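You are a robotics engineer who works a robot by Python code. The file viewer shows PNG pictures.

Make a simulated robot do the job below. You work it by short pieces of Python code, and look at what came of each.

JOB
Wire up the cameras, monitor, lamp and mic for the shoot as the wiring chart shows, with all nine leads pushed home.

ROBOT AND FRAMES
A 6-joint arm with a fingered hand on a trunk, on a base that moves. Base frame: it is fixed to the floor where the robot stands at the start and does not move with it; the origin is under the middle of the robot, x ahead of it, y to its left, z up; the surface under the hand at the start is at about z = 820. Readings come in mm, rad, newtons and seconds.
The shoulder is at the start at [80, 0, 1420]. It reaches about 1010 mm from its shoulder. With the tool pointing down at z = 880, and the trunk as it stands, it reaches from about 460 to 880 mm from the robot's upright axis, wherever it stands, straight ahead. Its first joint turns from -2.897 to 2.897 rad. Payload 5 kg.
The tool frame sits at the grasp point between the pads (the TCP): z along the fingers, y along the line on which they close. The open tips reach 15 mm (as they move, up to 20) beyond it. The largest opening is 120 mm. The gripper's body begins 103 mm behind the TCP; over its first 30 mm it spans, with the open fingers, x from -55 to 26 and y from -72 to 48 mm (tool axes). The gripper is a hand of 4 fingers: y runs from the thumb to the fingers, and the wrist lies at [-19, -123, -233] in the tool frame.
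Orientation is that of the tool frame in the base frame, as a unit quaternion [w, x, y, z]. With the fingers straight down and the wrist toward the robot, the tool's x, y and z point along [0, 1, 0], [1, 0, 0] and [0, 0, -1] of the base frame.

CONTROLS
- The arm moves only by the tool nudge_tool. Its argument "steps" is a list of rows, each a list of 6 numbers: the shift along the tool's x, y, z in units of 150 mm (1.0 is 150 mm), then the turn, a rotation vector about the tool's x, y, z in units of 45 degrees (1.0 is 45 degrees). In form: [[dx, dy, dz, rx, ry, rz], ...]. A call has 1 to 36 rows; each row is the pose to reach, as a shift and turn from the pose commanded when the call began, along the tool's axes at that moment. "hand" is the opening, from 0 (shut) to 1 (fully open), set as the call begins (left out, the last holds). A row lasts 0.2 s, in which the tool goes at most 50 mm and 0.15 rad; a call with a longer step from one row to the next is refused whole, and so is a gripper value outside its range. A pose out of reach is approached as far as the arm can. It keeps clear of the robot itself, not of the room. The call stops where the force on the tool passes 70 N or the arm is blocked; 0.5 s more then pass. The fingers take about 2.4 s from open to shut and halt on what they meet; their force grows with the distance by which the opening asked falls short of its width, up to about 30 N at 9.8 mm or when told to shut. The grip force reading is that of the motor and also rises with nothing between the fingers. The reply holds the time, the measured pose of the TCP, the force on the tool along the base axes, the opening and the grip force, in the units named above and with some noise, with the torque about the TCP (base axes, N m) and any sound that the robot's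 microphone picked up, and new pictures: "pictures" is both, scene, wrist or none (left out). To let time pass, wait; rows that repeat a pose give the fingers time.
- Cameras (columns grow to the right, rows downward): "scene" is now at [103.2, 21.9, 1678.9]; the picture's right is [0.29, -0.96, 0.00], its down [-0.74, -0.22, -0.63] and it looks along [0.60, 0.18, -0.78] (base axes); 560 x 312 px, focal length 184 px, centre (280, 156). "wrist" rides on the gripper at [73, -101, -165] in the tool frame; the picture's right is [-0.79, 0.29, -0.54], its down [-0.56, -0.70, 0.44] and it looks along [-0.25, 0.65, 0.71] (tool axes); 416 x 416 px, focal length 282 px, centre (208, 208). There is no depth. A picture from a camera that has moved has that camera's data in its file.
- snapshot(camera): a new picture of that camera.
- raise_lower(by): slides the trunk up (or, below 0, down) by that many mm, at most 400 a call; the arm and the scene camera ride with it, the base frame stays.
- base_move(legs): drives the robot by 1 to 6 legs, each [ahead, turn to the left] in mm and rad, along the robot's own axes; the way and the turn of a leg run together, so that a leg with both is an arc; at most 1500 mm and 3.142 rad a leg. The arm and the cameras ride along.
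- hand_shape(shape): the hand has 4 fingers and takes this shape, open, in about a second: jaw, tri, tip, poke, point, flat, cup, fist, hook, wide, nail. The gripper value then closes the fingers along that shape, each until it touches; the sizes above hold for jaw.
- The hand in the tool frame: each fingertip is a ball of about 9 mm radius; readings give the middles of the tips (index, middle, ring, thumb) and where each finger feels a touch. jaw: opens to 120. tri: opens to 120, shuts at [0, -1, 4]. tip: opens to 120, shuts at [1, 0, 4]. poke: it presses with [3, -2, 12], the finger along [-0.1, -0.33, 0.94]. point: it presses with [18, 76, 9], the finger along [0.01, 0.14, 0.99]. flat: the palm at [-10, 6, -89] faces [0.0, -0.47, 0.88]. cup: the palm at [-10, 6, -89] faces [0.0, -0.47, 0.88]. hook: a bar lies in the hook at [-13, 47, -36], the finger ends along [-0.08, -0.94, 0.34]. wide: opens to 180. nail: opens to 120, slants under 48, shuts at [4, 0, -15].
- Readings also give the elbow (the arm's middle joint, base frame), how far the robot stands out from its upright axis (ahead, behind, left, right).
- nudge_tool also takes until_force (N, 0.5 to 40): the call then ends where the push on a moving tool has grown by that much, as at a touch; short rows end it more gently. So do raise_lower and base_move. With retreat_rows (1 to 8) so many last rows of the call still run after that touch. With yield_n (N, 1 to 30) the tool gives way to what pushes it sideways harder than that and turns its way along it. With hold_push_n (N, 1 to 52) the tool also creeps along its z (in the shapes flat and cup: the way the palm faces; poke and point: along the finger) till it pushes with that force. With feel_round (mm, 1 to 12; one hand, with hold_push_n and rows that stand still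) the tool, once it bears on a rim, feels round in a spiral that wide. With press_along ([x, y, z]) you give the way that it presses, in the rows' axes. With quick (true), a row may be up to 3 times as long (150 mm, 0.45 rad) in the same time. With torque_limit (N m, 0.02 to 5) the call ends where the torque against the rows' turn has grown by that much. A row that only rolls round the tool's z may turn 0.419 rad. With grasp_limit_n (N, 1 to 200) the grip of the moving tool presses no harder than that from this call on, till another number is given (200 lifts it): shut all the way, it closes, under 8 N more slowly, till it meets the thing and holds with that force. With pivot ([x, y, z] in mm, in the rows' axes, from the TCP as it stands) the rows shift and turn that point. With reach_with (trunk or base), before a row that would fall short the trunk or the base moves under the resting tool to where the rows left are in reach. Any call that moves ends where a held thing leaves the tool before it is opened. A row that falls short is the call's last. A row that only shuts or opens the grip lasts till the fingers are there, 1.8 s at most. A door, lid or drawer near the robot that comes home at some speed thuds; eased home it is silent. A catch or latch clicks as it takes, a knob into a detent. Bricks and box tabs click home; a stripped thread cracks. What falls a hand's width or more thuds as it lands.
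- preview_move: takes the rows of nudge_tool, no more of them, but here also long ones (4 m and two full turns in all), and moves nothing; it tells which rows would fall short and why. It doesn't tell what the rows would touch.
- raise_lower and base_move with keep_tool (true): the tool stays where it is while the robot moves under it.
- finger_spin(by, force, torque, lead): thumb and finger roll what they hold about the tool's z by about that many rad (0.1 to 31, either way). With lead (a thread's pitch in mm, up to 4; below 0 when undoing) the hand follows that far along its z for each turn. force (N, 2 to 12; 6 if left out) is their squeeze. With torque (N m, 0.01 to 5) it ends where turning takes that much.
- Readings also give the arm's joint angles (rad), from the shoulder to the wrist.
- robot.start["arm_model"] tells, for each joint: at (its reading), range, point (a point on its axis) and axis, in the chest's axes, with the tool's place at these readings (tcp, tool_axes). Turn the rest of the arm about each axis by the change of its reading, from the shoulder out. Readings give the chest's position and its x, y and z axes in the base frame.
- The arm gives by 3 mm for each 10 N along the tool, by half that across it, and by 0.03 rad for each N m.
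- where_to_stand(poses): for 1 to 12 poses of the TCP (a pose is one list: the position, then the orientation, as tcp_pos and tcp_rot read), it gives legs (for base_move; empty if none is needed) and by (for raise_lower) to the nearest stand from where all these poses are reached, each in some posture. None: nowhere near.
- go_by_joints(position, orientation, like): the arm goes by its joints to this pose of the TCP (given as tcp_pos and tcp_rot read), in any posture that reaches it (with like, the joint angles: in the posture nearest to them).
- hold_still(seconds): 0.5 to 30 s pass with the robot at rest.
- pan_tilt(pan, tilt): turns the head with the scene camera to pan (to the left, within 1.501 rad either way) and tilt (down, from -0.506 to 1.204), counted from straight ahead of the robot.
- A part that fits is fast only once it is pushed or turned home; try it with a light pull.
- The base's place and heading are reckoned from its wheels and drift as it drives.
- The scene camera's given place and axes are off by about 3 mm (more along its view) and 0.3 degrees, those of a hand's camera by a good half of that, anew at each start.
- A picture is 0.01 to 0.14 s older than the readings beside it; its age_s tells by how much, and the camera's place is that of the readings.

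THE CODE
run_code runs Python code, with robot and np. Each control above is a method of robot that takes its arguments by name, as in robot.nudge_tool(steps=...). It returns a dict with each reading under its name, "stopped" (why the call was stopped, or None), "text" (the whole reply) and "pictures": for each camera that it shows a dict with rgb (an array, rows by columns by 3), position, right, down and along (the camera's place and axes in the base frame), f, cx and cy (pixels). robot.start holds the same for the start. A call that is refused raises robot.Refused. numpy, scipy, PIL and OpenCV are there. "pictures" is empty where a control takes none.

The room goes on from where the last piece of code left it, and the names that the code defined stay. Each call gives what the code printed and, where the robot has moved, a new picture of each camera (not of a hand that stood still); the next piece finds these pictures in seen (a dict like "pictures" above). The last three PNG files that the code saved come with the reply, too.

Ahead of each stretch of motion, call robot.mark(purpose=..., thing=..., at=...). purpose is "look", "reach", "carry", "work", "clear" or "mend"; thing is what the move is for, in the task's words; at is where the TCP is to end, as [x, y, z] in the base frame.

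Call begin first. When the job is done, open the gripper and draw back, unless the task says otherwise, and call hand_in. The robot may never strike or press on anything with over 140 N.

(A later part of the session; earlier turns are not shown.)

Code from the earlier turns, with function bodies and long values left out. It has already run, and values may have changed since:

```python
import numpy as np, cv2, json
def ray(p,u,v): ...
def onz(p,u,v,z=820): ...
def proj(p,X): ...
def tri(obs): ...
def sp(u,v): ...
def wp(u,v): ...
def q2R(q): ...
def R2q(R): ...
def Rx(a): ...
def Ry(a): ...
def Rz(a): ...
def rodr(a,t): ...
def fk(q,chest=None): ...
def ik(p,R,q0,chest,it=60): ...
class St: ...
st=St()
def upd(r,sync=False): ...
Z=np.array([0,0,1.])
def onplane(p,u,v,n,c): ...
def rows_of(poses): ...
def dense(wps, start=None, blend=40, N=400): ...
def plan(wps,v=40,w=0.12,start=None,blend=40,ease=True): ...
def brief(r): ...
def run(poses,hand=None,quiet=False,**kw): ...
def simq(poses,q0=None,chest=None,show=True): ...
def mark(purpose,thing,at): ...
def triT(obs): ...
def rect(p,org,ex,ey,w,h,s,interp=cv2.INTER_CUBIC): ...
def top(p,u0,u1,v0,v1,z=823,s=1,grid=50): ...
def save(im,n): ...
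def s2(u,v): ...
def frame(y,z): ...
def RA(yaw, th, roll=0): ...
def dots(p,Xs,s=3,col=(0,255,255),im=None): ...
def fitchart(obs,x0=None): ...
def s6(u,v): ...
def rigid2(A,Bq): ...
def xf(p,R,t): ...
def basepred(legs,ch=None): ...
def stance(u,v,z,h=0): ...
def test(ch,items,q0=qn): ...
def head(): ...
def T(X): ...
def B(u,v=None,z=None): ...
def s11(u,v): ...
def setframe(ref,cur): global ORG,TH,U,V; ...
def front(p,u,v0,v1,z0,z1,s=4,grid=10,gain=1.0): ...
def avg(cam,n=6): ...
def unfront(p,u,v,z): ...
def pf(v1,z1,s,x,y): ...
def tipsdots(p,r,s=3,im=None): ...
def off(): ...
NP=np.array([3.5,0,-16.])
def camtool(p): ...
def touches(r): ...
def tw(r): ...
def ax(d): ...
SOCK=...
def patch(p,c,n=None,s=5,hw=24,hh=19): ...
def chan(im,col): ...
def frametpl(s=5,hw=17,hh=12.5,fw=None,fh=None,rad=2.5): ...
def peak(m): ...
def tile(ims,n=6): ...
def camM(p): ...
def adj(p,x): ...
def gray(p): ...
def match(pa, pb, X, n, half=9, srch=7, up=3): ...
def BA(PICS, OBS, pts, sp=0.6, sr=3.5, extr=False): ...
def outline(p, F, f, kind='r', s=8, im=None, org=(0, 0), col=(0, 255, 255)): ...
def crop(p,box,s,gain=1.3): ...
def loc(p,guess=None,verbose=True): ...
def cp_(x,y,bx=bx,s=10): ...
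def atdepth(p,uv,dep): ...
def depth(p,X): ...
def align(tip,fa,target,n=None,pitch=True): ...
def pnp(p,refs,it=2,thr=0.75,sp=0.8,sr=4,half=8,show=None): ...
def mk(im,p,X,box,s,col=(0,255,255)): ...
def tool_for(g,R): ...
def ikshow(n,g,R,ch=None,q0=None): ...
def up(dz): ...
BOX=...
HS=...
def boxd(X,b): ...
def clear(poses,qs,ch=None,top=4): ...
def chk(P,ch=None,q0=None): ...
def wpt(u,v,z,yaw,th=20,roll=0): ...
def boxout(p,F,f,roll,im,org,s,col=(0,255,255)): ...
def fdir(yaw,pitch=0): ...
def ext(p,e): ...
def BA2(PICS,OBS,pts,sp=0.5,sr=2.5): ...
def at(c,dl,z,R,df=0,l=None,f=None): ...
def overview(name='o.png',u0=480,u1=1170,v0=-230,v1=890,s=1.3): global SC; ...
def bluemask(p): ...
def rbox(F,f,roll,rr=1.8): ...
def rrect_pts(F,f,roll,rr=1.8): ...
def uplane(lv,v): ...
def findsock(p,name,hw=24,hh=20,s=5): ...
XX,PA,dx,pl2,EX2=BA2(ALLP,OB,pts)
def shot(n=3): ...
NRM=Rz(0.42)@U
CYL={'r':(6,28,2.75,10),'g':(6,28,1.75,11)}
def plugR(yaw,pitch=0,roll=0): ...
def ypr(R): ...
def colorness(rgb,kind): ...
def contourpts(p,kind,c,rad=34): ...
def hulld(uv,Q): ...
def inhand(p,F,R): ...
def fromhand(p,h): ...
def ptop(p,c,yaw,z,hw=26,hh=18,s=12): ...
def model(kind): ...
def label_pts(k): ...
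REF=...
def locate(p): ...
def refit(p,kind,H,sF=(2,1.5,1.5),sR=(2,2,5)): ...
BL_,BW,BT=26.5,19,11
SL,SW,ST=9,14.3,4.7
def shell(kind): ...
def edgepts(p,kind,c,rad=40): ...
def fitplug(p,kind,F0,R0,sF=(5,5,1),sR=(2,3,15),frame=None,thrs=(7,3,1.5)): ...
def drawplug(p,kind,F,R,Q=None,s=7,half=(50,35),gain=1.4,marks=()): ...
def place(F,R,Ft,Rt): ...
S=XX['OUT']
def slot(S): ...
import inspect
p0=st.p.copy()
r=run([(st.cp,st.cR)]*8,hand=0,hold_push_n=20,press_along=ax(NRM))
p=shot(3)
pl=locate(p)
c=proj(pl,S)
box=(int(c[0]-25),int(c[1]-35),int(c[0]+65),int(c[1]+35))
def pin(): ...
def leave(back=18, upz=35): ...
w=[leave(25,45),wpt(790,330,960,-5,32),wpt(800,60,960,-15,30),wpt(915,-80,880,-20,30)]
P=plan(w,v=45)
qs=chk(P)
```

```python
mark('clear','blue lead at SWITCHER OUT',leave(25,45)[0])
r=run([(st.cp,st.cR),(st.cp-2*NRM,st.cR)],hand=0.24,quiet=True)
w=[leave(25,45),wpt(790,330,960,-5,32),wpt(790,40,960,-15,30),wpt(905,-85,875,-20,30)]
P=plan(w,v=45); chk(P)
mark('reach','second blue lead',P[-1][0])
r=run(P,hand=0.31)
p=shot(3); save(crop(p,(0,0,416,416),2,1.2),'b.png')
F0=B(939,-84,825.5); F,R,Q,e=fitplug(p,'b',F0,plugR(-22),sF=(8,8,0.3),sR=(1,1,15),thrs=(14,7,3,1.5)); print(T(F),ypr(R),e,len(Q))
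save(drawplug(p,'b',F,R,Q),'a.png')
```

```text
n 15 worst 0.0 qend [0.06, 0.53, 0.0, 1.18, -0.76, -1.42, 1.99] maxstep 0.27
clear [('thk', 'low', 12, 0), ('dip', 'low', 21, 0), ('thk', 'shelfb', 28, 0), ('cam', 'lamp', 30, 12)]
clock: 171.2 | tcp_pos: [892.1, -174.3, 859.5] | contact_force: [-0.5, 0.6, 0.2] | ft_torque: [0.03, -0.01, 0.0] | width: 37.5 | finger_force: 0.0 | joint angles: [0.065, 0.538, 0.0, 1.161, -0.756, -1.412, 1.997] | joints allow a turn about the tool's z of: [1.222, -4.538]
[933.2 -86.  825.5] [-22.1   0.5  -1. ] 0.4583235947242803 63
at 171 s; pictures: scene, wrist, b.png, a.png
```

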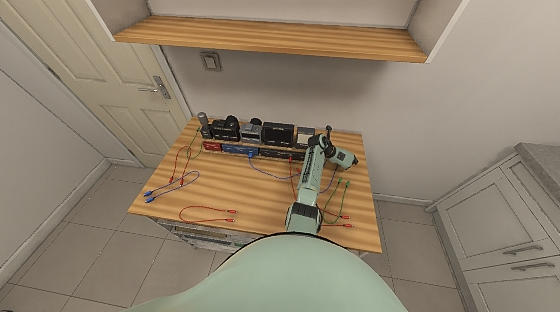

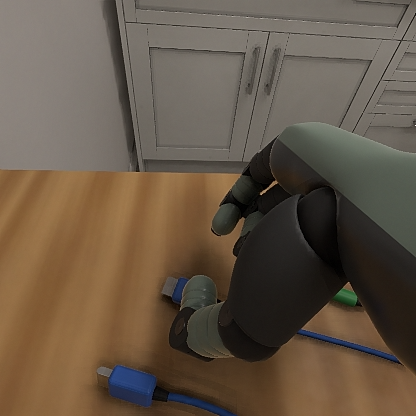

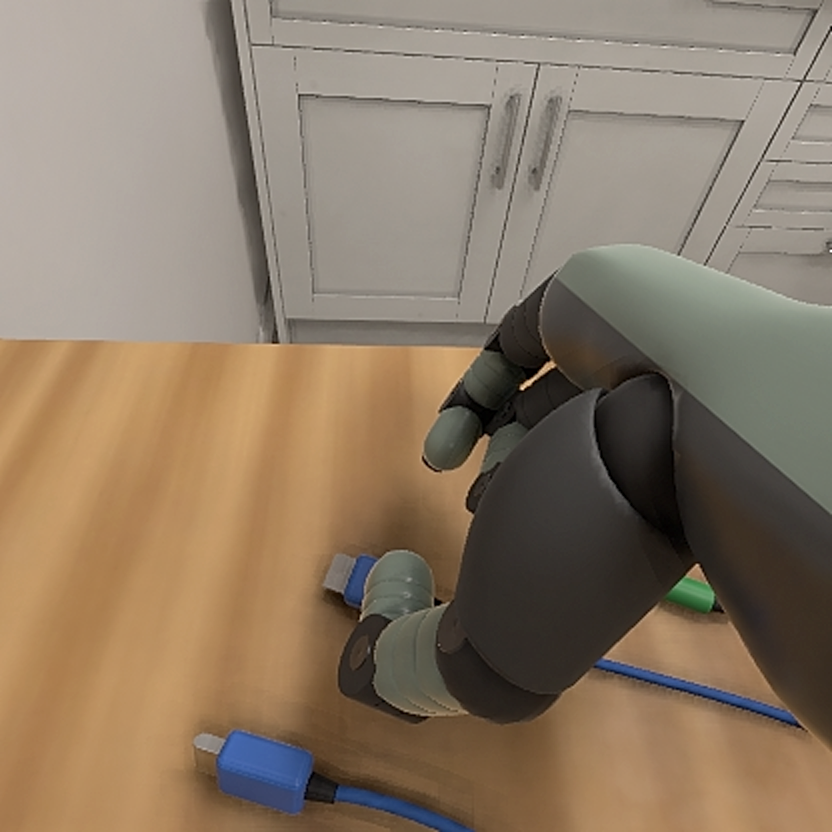

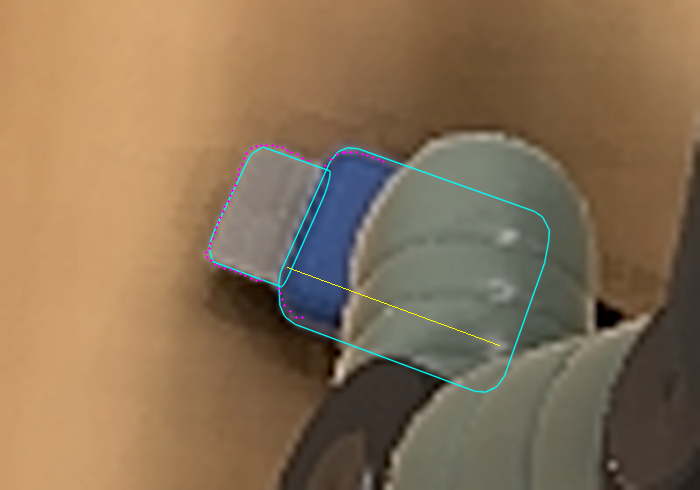

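```python
def pick(F,yaw,kind,back=18,th=30,opn=None,zt=830.2,lat=0,roll=0,lift=22,lim=16):
    opn=opn or (0.25 if kind=='b' else 0.19)
    R=RA(yaw,th,roll); c=F-back*fdir(yaw)
    P=plan([at(c,lat,842,R)],v=25,ease=False)
    r=run(P,hand=opn,quiet=True)
    r=run([at(c,lat,835,R),at(c,lat,zt+1.5,R),at(c,lat,zt-1,R)],until_force=3.5,quiet=True); print('down',pin().round(1),r['contact_force'],tw(r))
    return r
def shut(lift=22,lim=16,n=4):
    r=run([(st.cp,st.cR)]*n,hand=0,grasp_limit_n=5,hold_push_n=3,press_along=ax(-Z)); print(tw(r))
    r=run([(st.cp+z*Z,st.cR) for z in (3,9,16,lift)],hand=0,grasp_limit_n=lim); print(tw(r),pin().round(1))
    return r
OFF=off(); print(OFF)
Fg,Rg=F,R
mark('reach','second blue lead',tool_for(F-18*fdir(-22)+5*Z,RA(-22,30)))
r=pick(F,-22,'b')
p=shot(2); F,R,Q,e=fitplug(p,'b',Fg,Rg,sF=(3,3,0.3),sR=(1,1,5)); print(T(F),ypr(R),e,len(Q), 'pinch rel',(Rg.T@(st.p+st.R@NP-F)).round(1))
save(drawplug(p,'b',F,R,Q),'a.png')
```

```text
[-4.   2.7 -0.1]
STOPPED stopped in row 3: the force on the tool changed by as much as was asked; the commanded pose now lies on the row's line, as far along as the tool got
down [915.4 -77.3 831.8] [-0.6, 0.3, 2.2] [[908.9, -93.7, 821.1], None, None, [924.7, -50.8, 821.1]]
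[933.5 -83.  827.8] [-22.    0.5  -4.7] 0.5177453412922934 117 pinch rel [-18.9  -1.6   4.1]
at 174 s; pictures: scene, wrist, a.png
```

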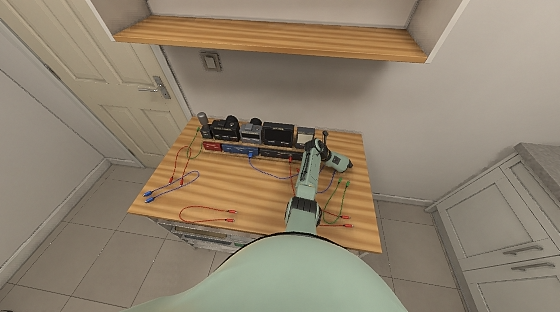

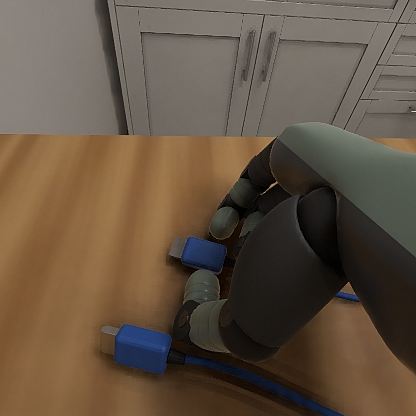

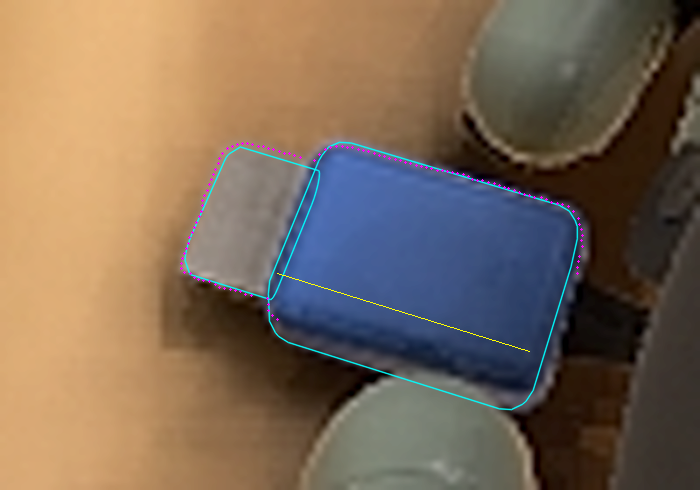

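```python
mark('carry','second blue lead',st.p+22*Z)
r=shut()
p=shot(3); F0=st.p+st.R@NP+18*fdir(-22)-5*Z
F,R,Q,e=fitplug(p,'b',F0,plugR(-22),sF=(4,3,1.0),sR=(3,5,8),thrs=(10,5,3,1.5)); print(T(F),ypr(R),e,len(Q), 'pinch rel',(R.T@(st.p+st.R@NP-F)).round(1))
save(drawplug(p,'b',F,R,Q),'a.png')
```

```text
clock: 175.7 | tcp_pos: [900.4, -166.2, 815.4] | contact_force: [-0.2, 0.8, 2.6] | mean force: [0.22, 0.61, 2.6] | ft_torque: [-0.02, 0.02, -0.01] | width: 14.6 | finger_force: 4.7 | touch: [[2.3, 10.9, -10.8], -, -, [2.7, -13.0, -15.6]] | joint angles: [0.045, 0.583, 0.0, 0.951, -0.787, -1.333, 2.152] | joints allow a turn about the tool's z of: [1.047, -1.396]
[[914.2, -89.0, 825.9], None, None, [921.3, -66.1, 830.3]]
clock: 176.7 | tcp_pos: [898.3, -164.5, 834.4] | contact_force: [-0.2, 0.7, -0.5] | ft_torque: [-0.01, -0.03, -0.03] | width: 14.5 | finger_force: 7.3 | touch: [[4.0, 8.0, -12.9], -, -, [3.9, -10.9, -18.3]] | joint angles: [0.044, 0.571, 0.0, 1.035, -0.777, -1.384, 2.101] | joints allow a turn about the tool's z of: [1.222, -1.396]
[[913.5, -85.0, 847.6], None, None, [918.0, -66.5, 852.3]] [914.6 -76.9 850. ]
[931.8 -81.7 851.4] [-19.9   4.5   4.8] 0.3676948348656627 101 pinch rel [-17.9  -1.3   0.1]
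at 177 s; pictures: scene, wrist, a.png
```

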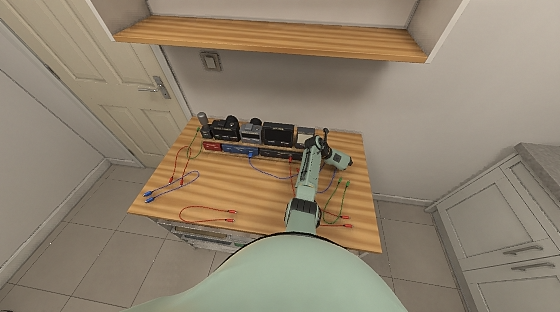

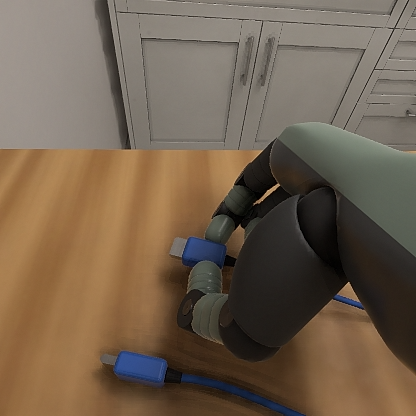

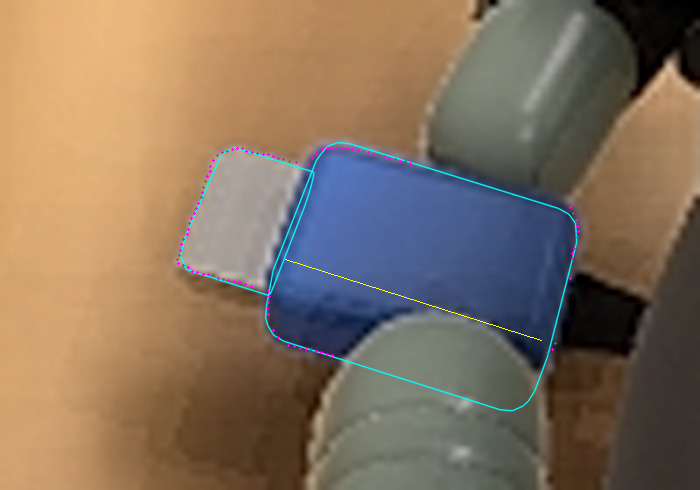

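```python
H=inhand(p,F,R)
w=[wpt(880,-80,900,-20,30),wpt(760,-40,950,-5,32),wpt(610,170,980,30,35),wpt(510,430,980,55,35),wpt(490,620,970,60,35)]
P=plan(w,v=40); qs=chk(P); print(qs.min(0).round(2),qs.max(0).round(2))
print(robot.preview_move(steps=rows_of(P))['text'][:400])
def tract(P,t,L=495):
    t=np.array(t,float); out=[]
    for p_,R_ in P:
        g=T(p_+R_@NP); h=g[2]-825; le=np.sqrt(max(L**2-h**2,1))-0.12*h; d=t-g[:2]; n=np.linalg.norm(d)
        if n>le: t=g[:2]+d/n*le
        out.append(t.copy())
    return np.array(out)
print(tract(P,(955,-18)).round()[::2])
```

```text
n 25 worst 0.5 qend [-1.48, 0.19, 0.0, 1.96, -0.84, -1.76, 1.83] maxstep 0.23
clear [('wrist', 'lamp', 33, 0), ('ring', 'table', 39, 0), ('ringp', 'table', 43, 0), ('cam', 'lamp', 43, 0)]
[-1.5 -0.4  0.   1.2 -0.8 -1.8  1.4] [ 0.1  0.5  0.   2.6 -0.5 -1.4  2. ]
would fall short: row 11, 12, 13, 14, 15, 16, 17, 18, 19, 20, 21, 22, 23, 24, 25 (row 11: the arm would meet the robot's body; short by 20.0 mm and 0.052 rad; another posture of the arm reaches the last pose; with reach_with the robot looks for a place from which the rows are in reach)
fingertips at the last pose, as now bent (base frame): [[552.0, 565.0, 967.0], [512.0, 540.0, 1002.0], [497.0, 52
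[[955. -18.]
 [955. -18.]
 [955. -18.]
 [955. -18.]
 [955. -18.]
 [955. -18.]
 [955. -18.]
 [931.   0.]
 [880.  44.]
 [831.  93.]
 [789. 142.]
 [752. 194.]
 [728. 231.]]
at 177 s; pictures: scene, wrist
```

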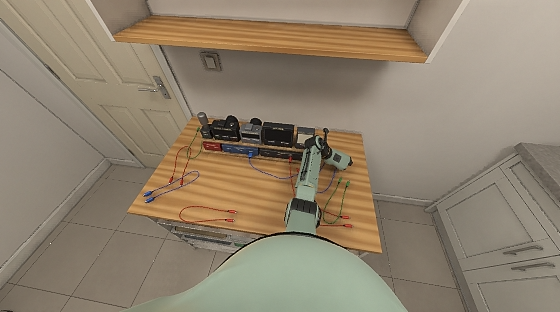

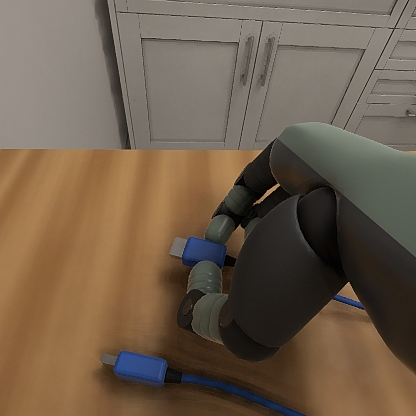

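```python
for w in ([wpt(880,-80,900,-20,30),wpt(750,-50,950,-15,28),wpt(650,140,980,5,22),wpt(560,420,980,30,22),wpt(500,620,970,50,25)],
          [wpt(880,-80,900,-20,30),wpt(750,-50,950,-15,28),wpt(680,140,980,5,22),wpt(590,420,980,30,22),wpt(500,640,970,50,25)]):
    P=plan(w,v=40); qs=chk(P); print(qs.min(0).round(2),qs.max(0).round(2))
    t=robot.preview_move(steps=rows_of(P))['text']; print(t[:300])
    print(tract(P,(955,-18)).round()[12::2].tolist())
    if t.startswith('every'): break
```

```text
n 25 worst 44.1 qend [-1.45, 0.34, 0.0, 1.8, -0.85, -1.99, 1.82] maxstep 0.21
clear [('wrist', 'lamp', 33, 0), ('ring', 'table', 39, 0), ('ringp', 'table', 43, 0), ('cam', 'lamp', 43, 0)]
[-1.4 -0.   0.   1.2 -0.9 -2.   1.5] [ 0.1  0.5  0.   2.4 -0.7 -1.4  2. ]
would fall short: row 13, 14, 15, 16, 17, 18, 19, 20, 21, 22, 23, 24, 25 (row 13: joint 5 at its end (1 is at the shoulder); short by 40.0 mm and 0.052 rad; another posture of the arm reaches the last pose; with reach_with the robot looks for a place from which the rows are in reach)
fingertips at t
[[955.0, -18.0], [949.0, -13.0], [901.0, 33.0], [855.0, 85.0], [812.0, 139.0], [771.0, 197.0], [746.0, 236.0]]
n 25 worst 30.5 qend [-1.46, 0.39, 0.0, 1.74, -0.85, -1.97, 1.84] maxstep 0.22
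clear [('wrist', 'lamp', 33, 0), ('ring', 'table', 40, 0), ('ringp', 'table', 43, 0), ('cam', 'lamp', 43, 0)]
[-1.5  0.   0.   1.2 -0.9 -2.   1.5] [ 0.1  0.5  0.   2.3 -0.7 -1.4  2. ]
would fall short: row 13, 14, 15, 16, 17, 18, 19, 20, 21, 22, 23, 24, 25 (row 13: joint 5 at its end (1 is at the shoulder); short by 21.0 mm and 0.017 rad; another posture of the arm reaches the last pose; with reach_with the robot looks for a place from which the rows are in reach)
fingertips at t
[[955.0, -18.0], [952.0, -15.0], [904.0, 37.0], [858.0, 94.0], [814.0, 153.0], [772.0, 215.0], [746.0, 256.0]]
at 177 s; pictures: scene, wrist
```

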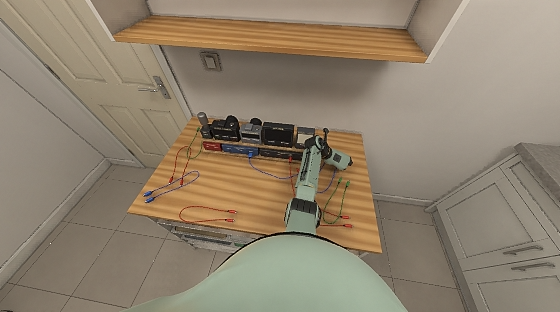

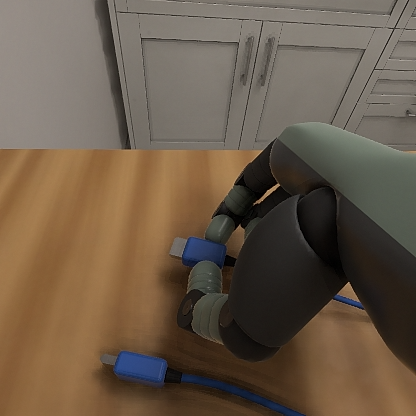

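```python
w=[wpt(880,-80,900,-20,30),wpt(760,-50,935,-12,32),wpt(680,140,950,10,33),wpt(570,420,950,40,33),wpt(480,640,940,55,33)]
P=plan(w,v=40); qs=chk(P); print(qs.min(0).round(2),qs.max(0).round(2))
t=robot.preview_move(steps=rows_of(P))['text']; print(t[:300])
print(tract(P,(955,-18)).round()[12::2].tolist())
if t.startswith('every'):
    mark('carry','second blue lead',P[-1][0])
    r=run(P,hand=0,grasp_limit_n=18)
    overview('o.png'); p=shot(3); save(crop(p,(0,0,416,416),2,1.2),'b.png')
```

```text
n 25 worst 0.0 qend [-1.52, 0.25, 0.0, 1.79, -0.86, -1.79, 1.96] maxstep 0.22
clear [('wrist', 'lamp', 33, 0), ('ring', 'table', 39, 0), ('ringp', 'table', 43, 0), ('cam', 'lamp', 43, 0)]
[-1.5 -0.2  0.   1.2 -0.9 -1.8  1.6] [ 0.1  0.5  0.   2.3 -0.7 -1.4  2. ]
every row is in reach
fingertips at the last pose, as now bent (base frame): [[544.0, 585.0, 937.0], [502.0, 564.0, 973.0], [486.0, 548.0, 968.0], [516.0, 605.0, 937.0]]
[[955.0, -18.0], [951.0, -14.0], [902.0, 37.0], [855.0, 92.0], [810.0, 150.0], [767.0, 211.0], [740.0, 251.0]]
clock: 182.2 | tcp_pos: [536.6, 597.3, 921.6] | contact_force: [-0.8, -0.8, 0.2] | ft_torque: [0.01, 0.01, -0.03] | width: 12.4 | finger_force: 8.3 | touch: [[4.0, 8.2, -12.0], -, -, [3.7, -11.0, -17.0]] | joint angles: [-1.51, 0.257, 0.0, 1.768, -0.853, -1.785, 1.972] | joints allow a turn about the tool's z of: [0.349, -3.84]
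at 182 s; pictures: scene, wrist, o.png, b.png
```

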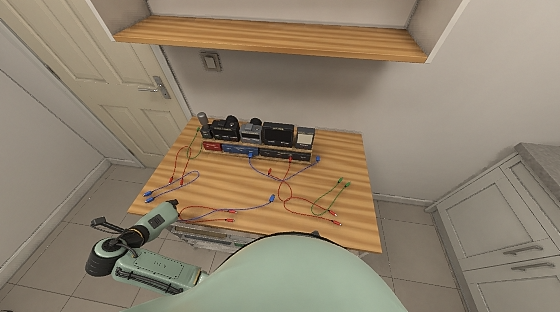

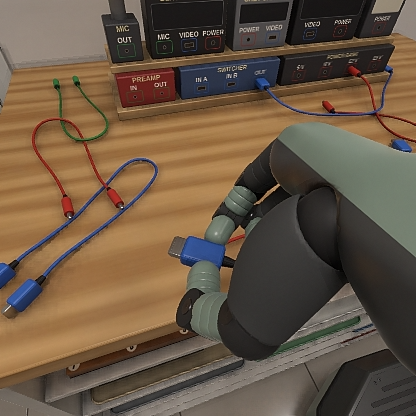

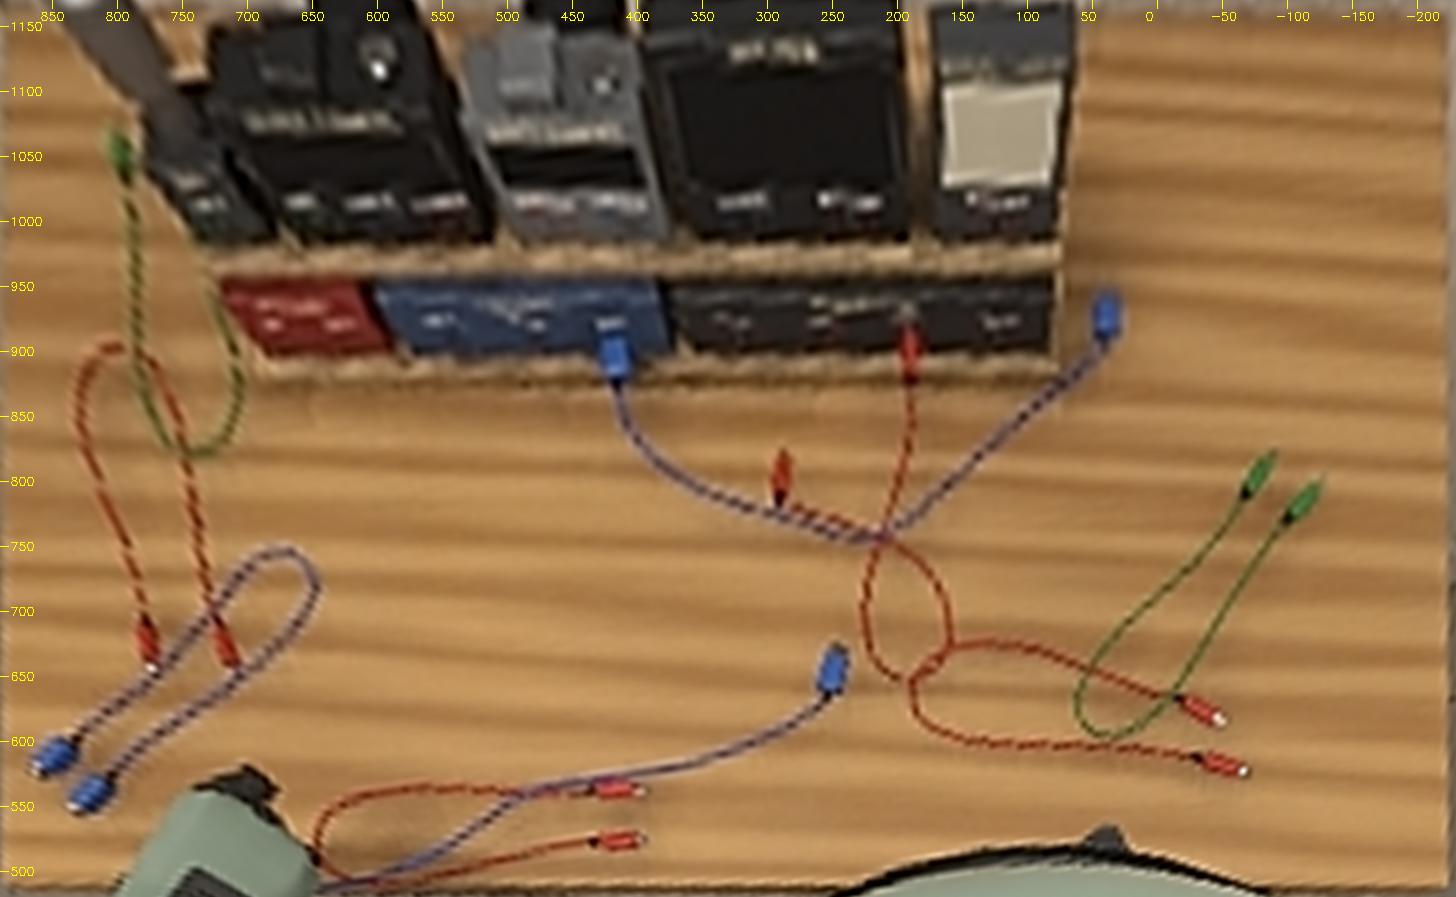

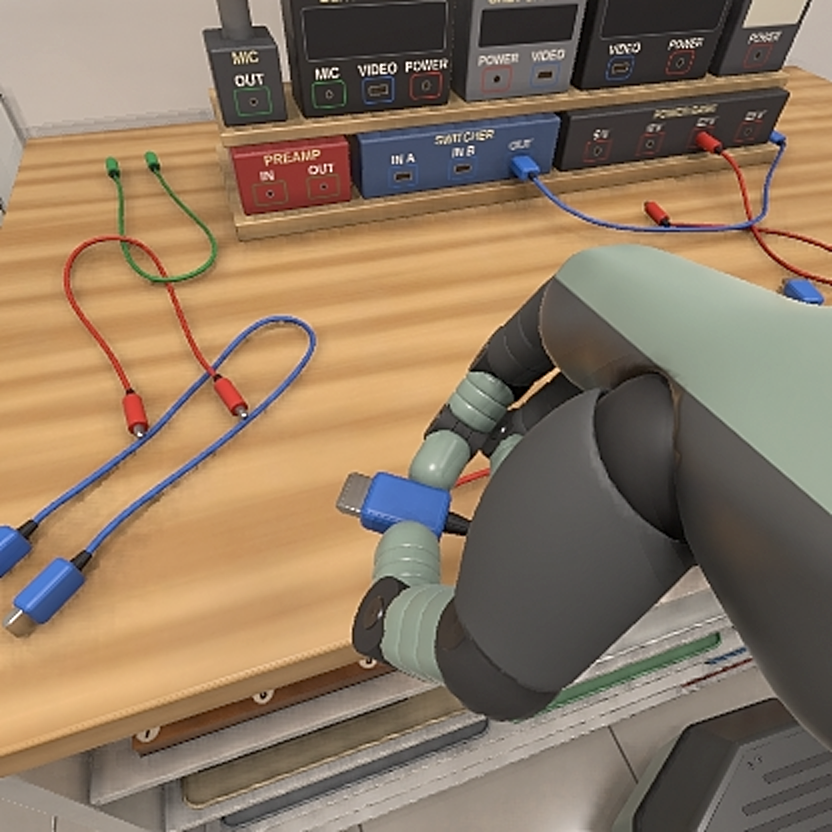

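```python
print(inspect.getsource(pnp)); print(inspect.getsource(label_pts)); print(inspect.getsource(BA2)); print(SOCK)
print(len(REF), type(REF), type(REF[0]) if isinstance(REF,list) else list(REF)[:5])
PL1=shot(6); pl=locate(PL1)
save(front(pl,882,380,720,830,900,s=4,gain=1.3),'a.png'); save(front(pl,907,380,720,900,970,s=4,gain=1.5),'b.png')
```

```text
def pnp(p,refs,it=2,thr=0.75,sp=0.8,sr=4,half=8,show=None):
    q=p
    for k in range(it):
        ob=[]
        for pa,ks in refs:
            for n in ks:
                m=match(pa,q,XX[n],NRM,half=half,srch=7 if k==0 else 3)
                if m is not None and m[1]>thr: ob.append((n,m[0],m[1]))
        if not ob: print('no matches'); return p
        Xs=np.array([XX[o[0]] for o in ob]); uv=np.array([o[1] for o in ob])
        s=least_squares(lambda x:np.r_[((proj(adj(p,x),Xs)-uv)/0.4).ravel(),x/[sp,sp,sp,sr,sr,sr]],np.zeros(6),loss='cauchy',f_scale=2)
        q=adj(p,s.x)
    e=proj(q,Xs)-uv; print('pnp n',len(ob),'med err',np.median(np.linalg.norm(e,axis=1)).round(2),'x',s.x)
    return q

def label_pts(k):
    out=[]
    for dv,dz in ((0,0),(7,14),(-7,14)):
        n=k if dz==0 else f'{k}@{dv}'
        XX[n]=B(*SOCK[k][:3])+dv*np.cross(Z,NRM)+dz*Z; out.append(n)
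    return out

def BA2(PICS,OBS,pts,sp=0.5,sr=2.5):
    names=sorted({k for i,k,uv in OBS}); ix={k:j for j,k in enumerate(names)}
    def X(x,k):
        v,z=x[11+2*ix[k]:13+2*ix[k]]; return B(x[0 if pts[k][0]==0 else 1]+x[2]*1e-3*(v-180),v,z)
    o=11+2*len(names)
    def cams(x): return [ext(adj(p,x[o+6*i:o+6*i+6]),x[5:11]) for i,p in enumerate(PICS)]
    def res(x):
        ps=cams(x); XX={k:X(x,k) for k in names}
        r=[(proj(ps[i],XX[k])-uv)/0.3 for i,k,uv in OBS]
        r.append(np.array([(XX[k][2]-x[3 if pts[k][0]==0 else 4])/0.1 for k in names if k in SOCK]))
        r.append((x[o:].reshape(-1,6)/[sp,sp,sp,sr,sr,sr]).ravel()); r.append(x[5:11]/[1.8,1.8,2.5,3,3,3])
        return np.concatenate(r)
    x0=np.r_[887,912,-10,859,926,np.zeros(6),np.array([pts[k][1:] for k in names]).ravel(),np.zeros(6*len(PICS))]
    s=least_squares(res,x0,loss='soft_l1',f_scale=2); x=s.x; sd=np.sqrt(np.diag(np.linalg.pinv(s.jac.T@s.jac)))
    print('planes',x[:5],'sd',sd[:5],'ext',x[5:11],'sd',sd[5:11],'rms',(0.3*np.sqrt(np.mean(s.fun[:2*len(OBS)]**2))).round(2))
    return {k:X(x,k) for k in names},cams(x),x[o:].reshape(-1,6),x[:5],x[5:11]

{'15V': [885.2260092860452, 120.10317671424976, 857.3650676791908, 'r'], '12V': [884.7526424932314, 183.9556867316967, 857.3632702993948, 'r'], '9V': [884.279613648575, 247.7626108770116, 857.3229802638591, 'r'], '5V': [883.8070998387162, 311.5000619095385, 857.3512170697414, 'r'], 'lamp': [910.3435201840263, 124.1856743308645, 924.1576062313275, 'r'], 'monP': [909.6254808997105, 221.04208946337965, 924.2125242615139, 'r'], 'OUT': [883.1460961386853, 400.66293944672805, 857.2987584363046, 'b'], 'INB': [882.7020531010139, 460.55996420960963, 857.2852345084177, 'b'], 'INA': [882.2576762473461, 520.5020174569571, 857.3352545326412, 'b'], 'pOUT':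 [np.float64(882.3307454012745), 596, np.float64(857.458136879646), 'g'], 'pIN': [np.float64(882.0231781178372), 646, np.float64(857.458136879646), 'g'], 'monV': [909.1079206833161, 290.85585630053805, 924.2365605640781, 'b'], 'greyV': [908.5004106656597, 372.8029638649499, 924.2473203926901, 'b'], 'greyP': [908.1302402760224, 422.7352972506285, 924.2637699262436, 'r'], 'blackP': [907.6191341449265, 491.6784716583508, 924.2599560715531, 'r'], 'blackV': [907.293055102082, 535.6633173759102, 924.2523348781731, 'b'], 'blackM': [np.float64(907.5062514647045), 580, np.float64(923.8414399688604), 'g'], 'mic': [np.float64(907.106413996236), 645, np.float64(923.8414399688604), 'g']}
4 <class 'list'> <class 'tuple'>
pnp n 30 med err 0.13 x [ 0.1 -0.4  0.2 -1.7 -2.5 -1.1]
at 182 s; pictures: a.png, b.png
```

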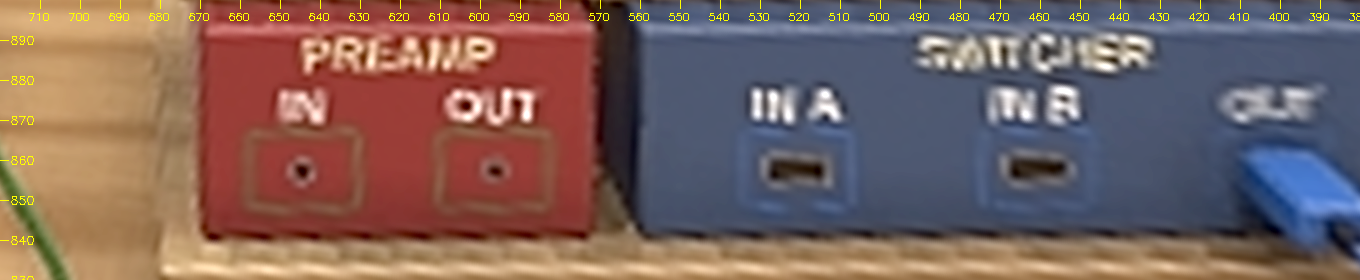

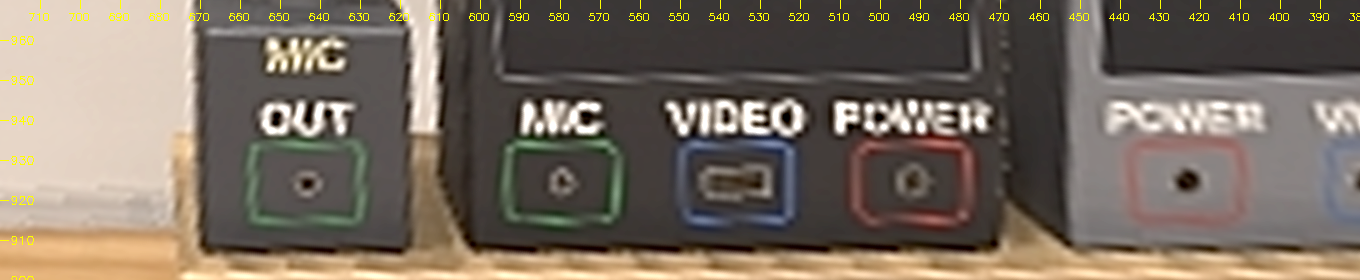

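```python
for k,v,up_ in (('pOUT',596.4,0),('pIN',644.4,0),('blackM',579.6,1),('mic',643.4,1)):
    u=(907.3-(v-535.7)*0.0074) if up_ else (882.26-(v-520.5)*0.0074); SOCK[k]=[u,v,924.25 if up_ else 857.3,'g']
    f=findsock(pl,k); 
    d=pl['along']+pl['right']*(f[0][0]-pl['cx'])/pl['f']+pl['down']*(f[0][1]-pl['cy'])/pl['f']; X=pl['position']+d*((B(*SOCK[k][:3])-pl['position'])@NRM)/(d@NRM); print(k,T(X).round(1),round(f[1],2))
newk=sum([label_pts(k) for k in ('pOUT','pIN','blackM','mic')],[])
REF.append((pl,newk+sum([[k,k+'@7',k+'@-7'] for k in ('INA','INB','blackV','blackP','greyP')],[])))
def now_plug(H,p=None):
    # in-hand pose of the plug from the measured tool pose
    return st.p+st.R@H[0], st.R@H[1]
def toolH(p,F,R): return st.R.T@(F-st.p), st.R.T@R
p=PL1; F,R,Q=refit(p,'b',H); H=inhand(p,F,R); HT=toolH(p,F,R); print(HT[0])
save(drawplug(p,'b',F,R,Q),'a.png')
def pre(S,gap,HT,pitch=0,roll=0,yaw=0,dz=0,dl=0):
    Rt=plugR(0.42+yaw,pitch,roll); Ft=S-gap*NRM+dz*Z+dl*np.cross(Z,NRM); Rn=Rt@HT[1].T; return (Ft-Rn@HT[0]+off(),Rn)
S=XX['INB']
w=[wpt(640,660,950,40,33),wpt(760,590,925,20,32),pre(S,50,HT,dz=15,dl=15),pre(S,24,HT)]
P=plan(w,v=40,blend=30); qs=chk(P); print(robot.preview_move(steps=rows_of(P))['text'][:200]); chk([pre(S,-6,HT)],q0=qs[-1]); print(off())
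```

```text
pOUT [881.7 596.4 857.2] 0.59
pIN [881.3 644.3 857.4] 0.66
blackM [907.  579.5 924.5] 0.78
mic [906.5 643.4 924.4] 0.83
plug [489.9 659.  937. ] [ 56.5   7.1 -13.5] rms 0.37 108
[18.7 -5.6 -6.2]
n 14 worst 0.0 qend [-0.74, 0.64, 0.0, 1.05, -0.57, -1.68, 2.41] maxstep 0.1
clear [('ringp', 'table', 29, 13), ('ring', 'table', 30, 13), ('dip', 'table', 31, 13), ('dip', 'board', 36, 13)]
every row is in reach
fingertips at the last pose, as now bent (base frame): [[868.0, 360.0, 855.0], [831.0, 370.0, 901.0], [808.0, 376.0, 899.0], [870.0, 392.0, 863.0]]
n 1 worst 0.0 qend [-0.71, 0.72, 0.0, 0.9, -0.57, -1.61, 2.43] maxstep 0.15
clear [('thk', 'low', 7, 0), ('dip', 'low', 10, 0), ('dip', 'board', 14, 0), ('pip', 'low', 18, 0)]
[-4.1 -0.6  3.1]
at 182 s; pictures: scene, wrist, a.png
```

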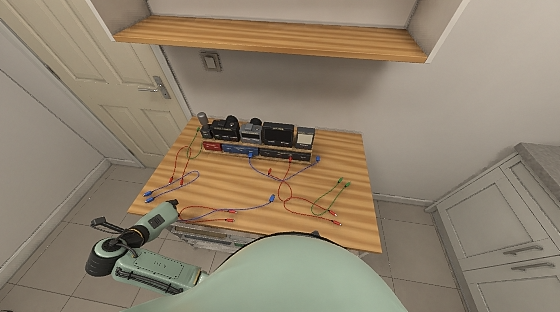

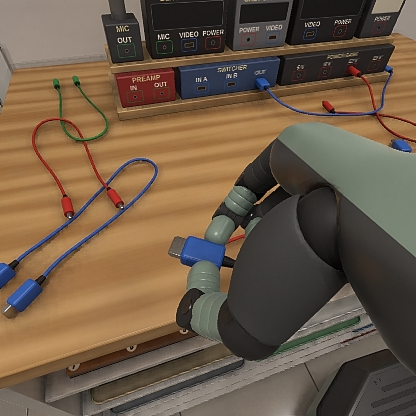

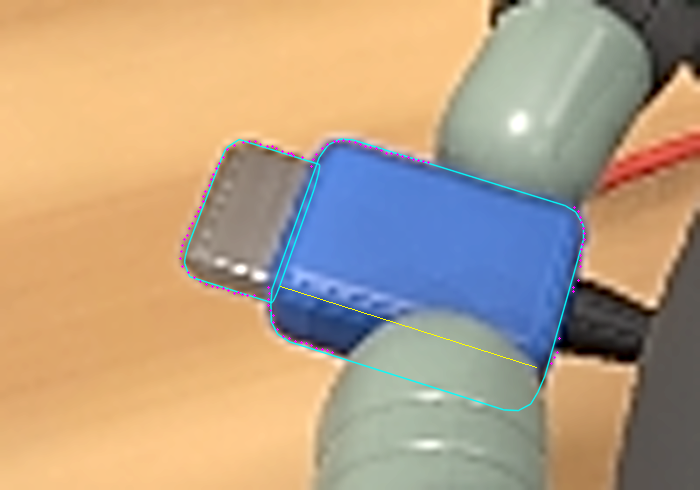

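```python
y_,pi_,ro_=ypr(R)
F,R,Q,e=fitplug(p,'b',F,plugR(y_,pi_,2),sF=(2,1.0,1.0),sR=(0.3,2,5)); print(T(F),ypr(R),e)
H=inhand(p,F,R); HT=toolH(p,F,R); print(HT[0])
w=[wpt(640,660,950,40,33),wpt(760,590,925,20,32),pre(S,50,HT,dz=15,dl=15),pre(S,24,HT)]
P=plan(w,v=40,blend=30); qs=chk(P); chk([pre(S,-6,HT)],q0=qs[-1])
mark('carry','second blue lead to SWITCHER IN B',P[-1][0])
r=run(P,hand=0)
p=shot(4); pl=locate(p); F,R=fromhand(pl,H); print(T(F),ypr(R),T(S))
save(drawplug(pl,'b',F,R,marks=slot(S),half=(60,40)),'a.png'); overview('o.png')
```

```text
[488.8 659.3 938.8] [57.4  7.4  1.8] 0.5344746248295851
[19.3 -6.7 -8. ]
n 14 worst 0.0 qend [-0.81, 0.81, 0.0, 0.65, -0.76, -1.69, 2.51] maxstep 0.14
clear [('thk', 'board', 36, 13), ('thk', 'table', 36, 13), ('thk', 'low', 36, 13), ('ring', 'table', 37, 13)]
n 1 worst 1.3 qend [-0.77, 1.02, 0.0, 0.21, -0.76, -1.51, 2.64] maxstep 0.44
clear [('thk', 'low', 6, 0), ('dip', 'low', 11, 0), ('cam', 'black', 15, 0), ('thk', 'board', 18, 0)]
clock: 185.6 | tcp_pos: [868.7, 371.3, 842.5] | contact_force: [0.3, -0.9, -0.4] | ft_torque: [-0.01, 0.0, -0.01] | width: 12.9 | finger_force: 8.2 | touch: [[4.4, 7.7, -12.8], -, -, [3.4, -11.2, -17.1]] | joint angles: [-0.803, 0.808, 0.0, 0.635, -0.757, -1.688, 2.515] | joints allow a turn about the tool's z of: [0.175, -4.887]
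pnp n 29 med err 0.33 x [ 0.2 -0.8  0.3  0.1  4.7 -2. ]
[854.3 455.2 859.9] [ 0.1 -0.4  0.1] [882.7 460.6 857.3]
at 186 s; pictures: scene, wrist, a.png, o.png
```

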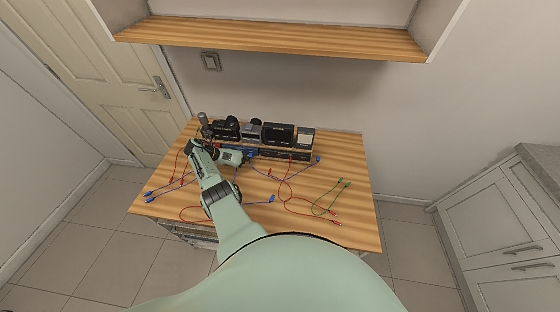

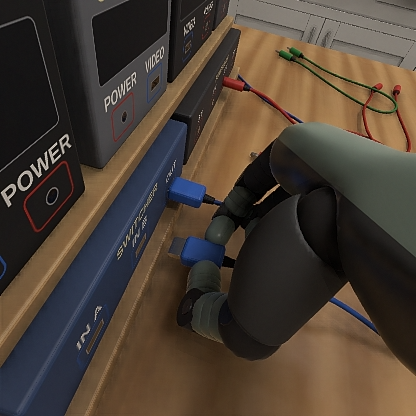

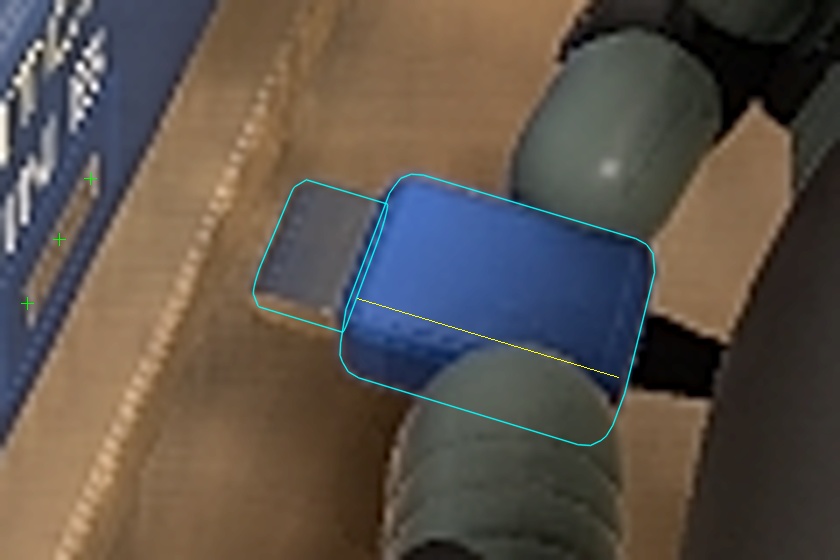

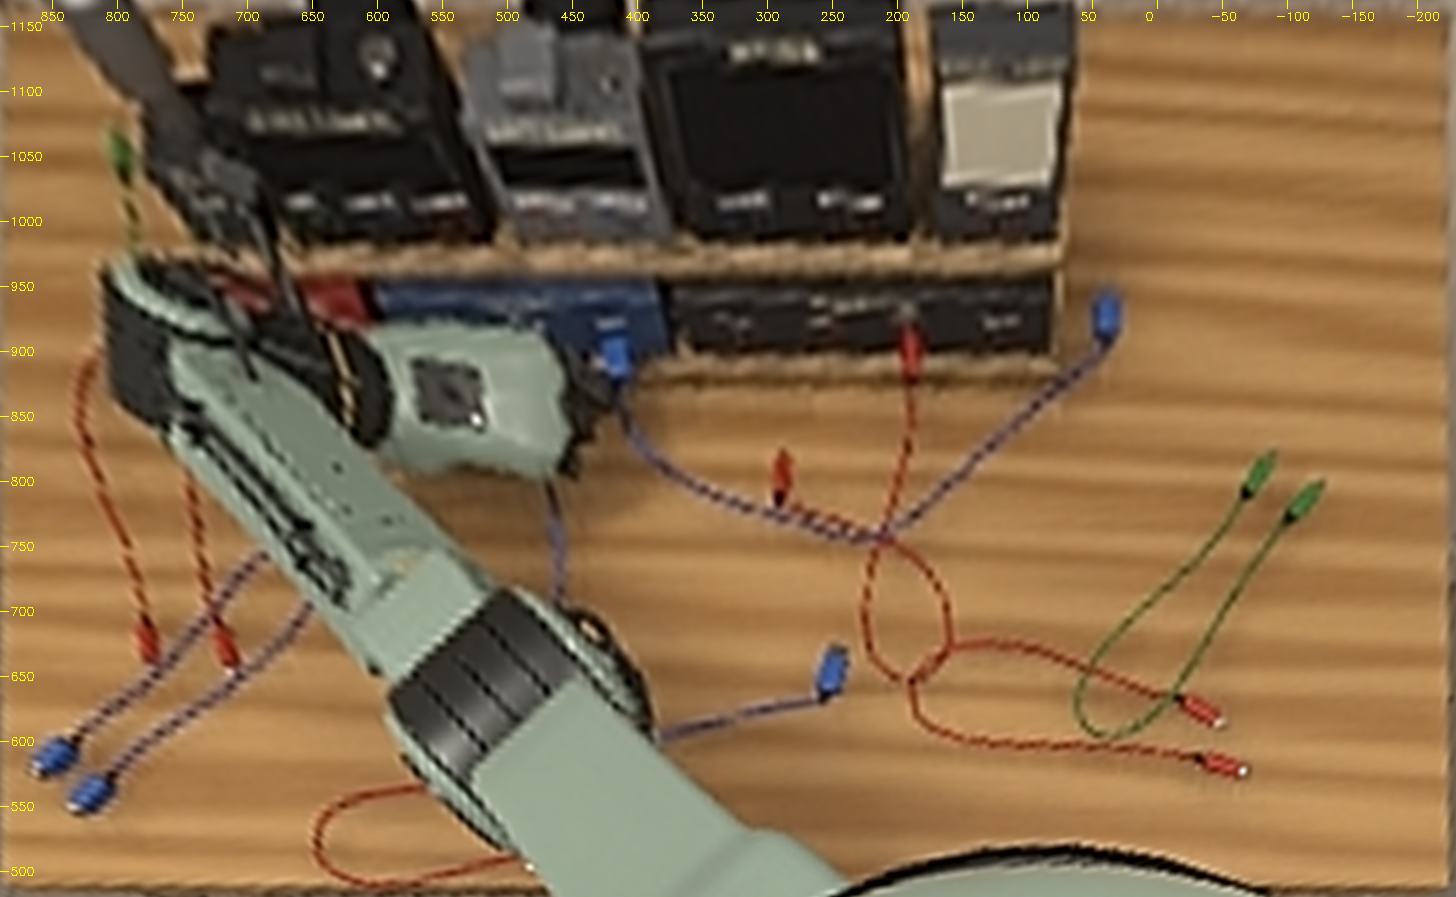

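```python
r=robot.raise_lower(by=-70,keep_tool=True); upd(r,True); brief(r)
p=shot(4); pl=locate(p); F,R=fromhand(pl,H); print(T(F),ypr(R),T(S))
F2,R2,Q=refit(pl,'b',H,sR=(0.3,2,4))
save(tile([drawplug(pl,'b',F2,R2,Q,marks=slot(S),half=(50,30),gain=2),drawplug(pl,'b',XX['OUT']-0.8*NRM,plugR(0.42),half=(50,30),gain=2)],1),'a.png')
```

```text
clock: 187.4 | tcp_pos: [870.5, 372.6, 843.3] | contact_force: [1.8, 0.2, -1.1] | ft_torque: [-0.01, -0.04, -0.03] | width: 13.0 | finger_force: 8.3 | touch: [[3.7, 8.0, -14.4], -, -, [4.5, -11.8, -17.2]] | joint angles: [-0.805, 0.775, 0.0, 0.904, -0.798, -1.861, 2.342]
pnp n 29 med err 0.34 x [ 0.7 -1.   0.6 -3.   3.   0.6]
[854.8 455.4 860. ] [ 0.2 -0.3 -0.3] [882.7 460.6 857.3]
plug [854.8 455.  860.2] [-2.9  1.  -0.1] rms 0.53 103
at 187 s; pictures: scene, wrist, a.png
```

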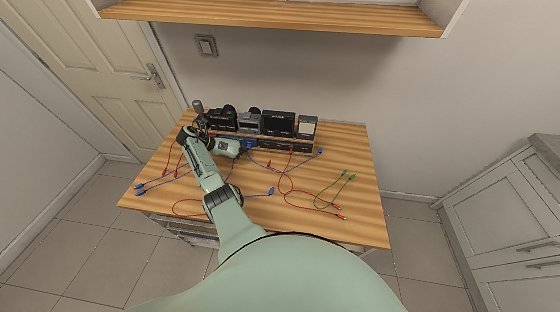

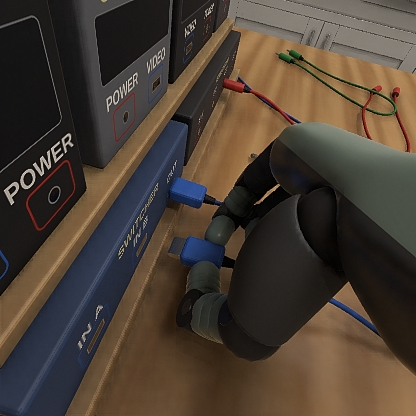

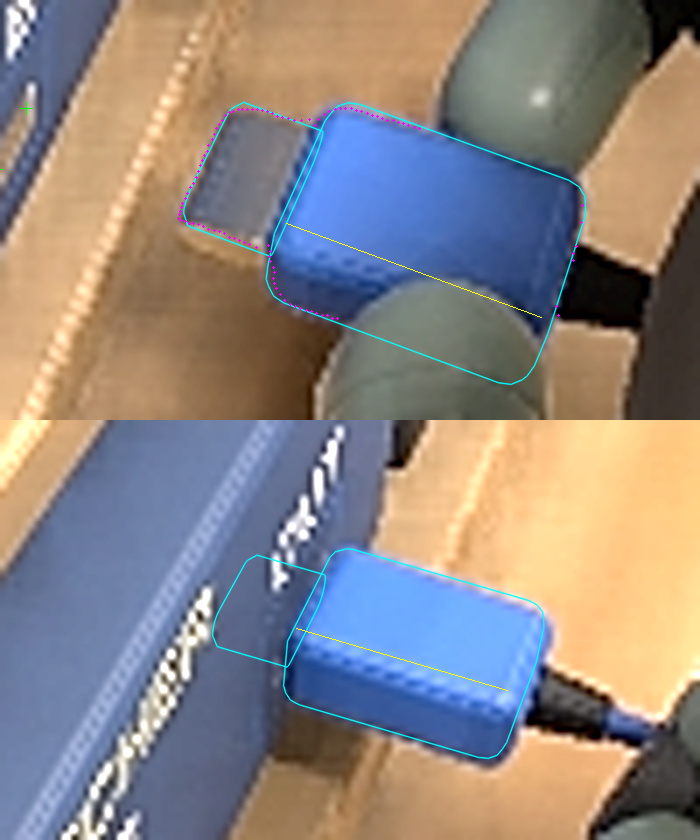

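```python
from scipy.ndimage import map_coordinates
def profile(p,F,R,x0,x1,hw=14):
    d=F+R[:,0]*(x0+x1)/2-p['position']; d/=np.linalg.norm(d); e=np.cross(d,R[:,0]); e/=np.linalg.norm(e)
    if e@R[:,1]<0: e=-e
    phi=np.degrees(np.arccos(np.clip(e@R[:,1],-1,1)))
    ss=np.linspace(-hw,hw,int(hw*20)+1); out=[]
    for x in np.linspace(x0,x1,16):
        uv=proj(p,F+x*R[:,0]+ss[:,None]*e); out.append([map_coordinates(p['rgb'][...,c].astype(float),[uv[:,1]-.5,uv[:,0]-.5],order=3) for c in range(3)])
    return ss,np.mean(out,0),phi
def plotp(ss,pr,phi,title):
    im=np.full((300,900,3),255,np.uint8); X=lambda s:int(450+s*30)
    for s in range(-14,15): cv2.line(im,(X(s),0),(X(s),300),(225,225,225),1); cv2.putText(im,str(s),(X(s)-6,295),0,0.35,(0,0,0),1)
    for c,col in enumerate(((255,0,0),(0,160,0),(0,0,255))): cv2.polylines(im,[np.array([[X(s),285-v*1.1] for s,v in zip(ss,pr[c])],np.int32)],False,col,1,cv2.LINE_AA)
    cv2.putText(im,f'{title} phi {phi:.0f}',(5,15),0,0.5,(0,0,0),1); return im
F1,R1=fromhand(PL1,H)
ims=[plotp(*profile(pl,XX['OUT'],plugR(0.42),-22,-6),'seated'),plotp(*profile(pl,F2,R2,-8,-3.5),'held now'),plotp(*profile(PL1,F1,R1,-8,-3.5),'held lit'),plotp(*profile(pl,F2,R2,3,7),'shell now'),plotp(*profile(PL1,F1,R1,3,7),'shell lit')]
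save(tile(ims,2),'a.png')
```

```text
at 187 s; pictures: a.png
```

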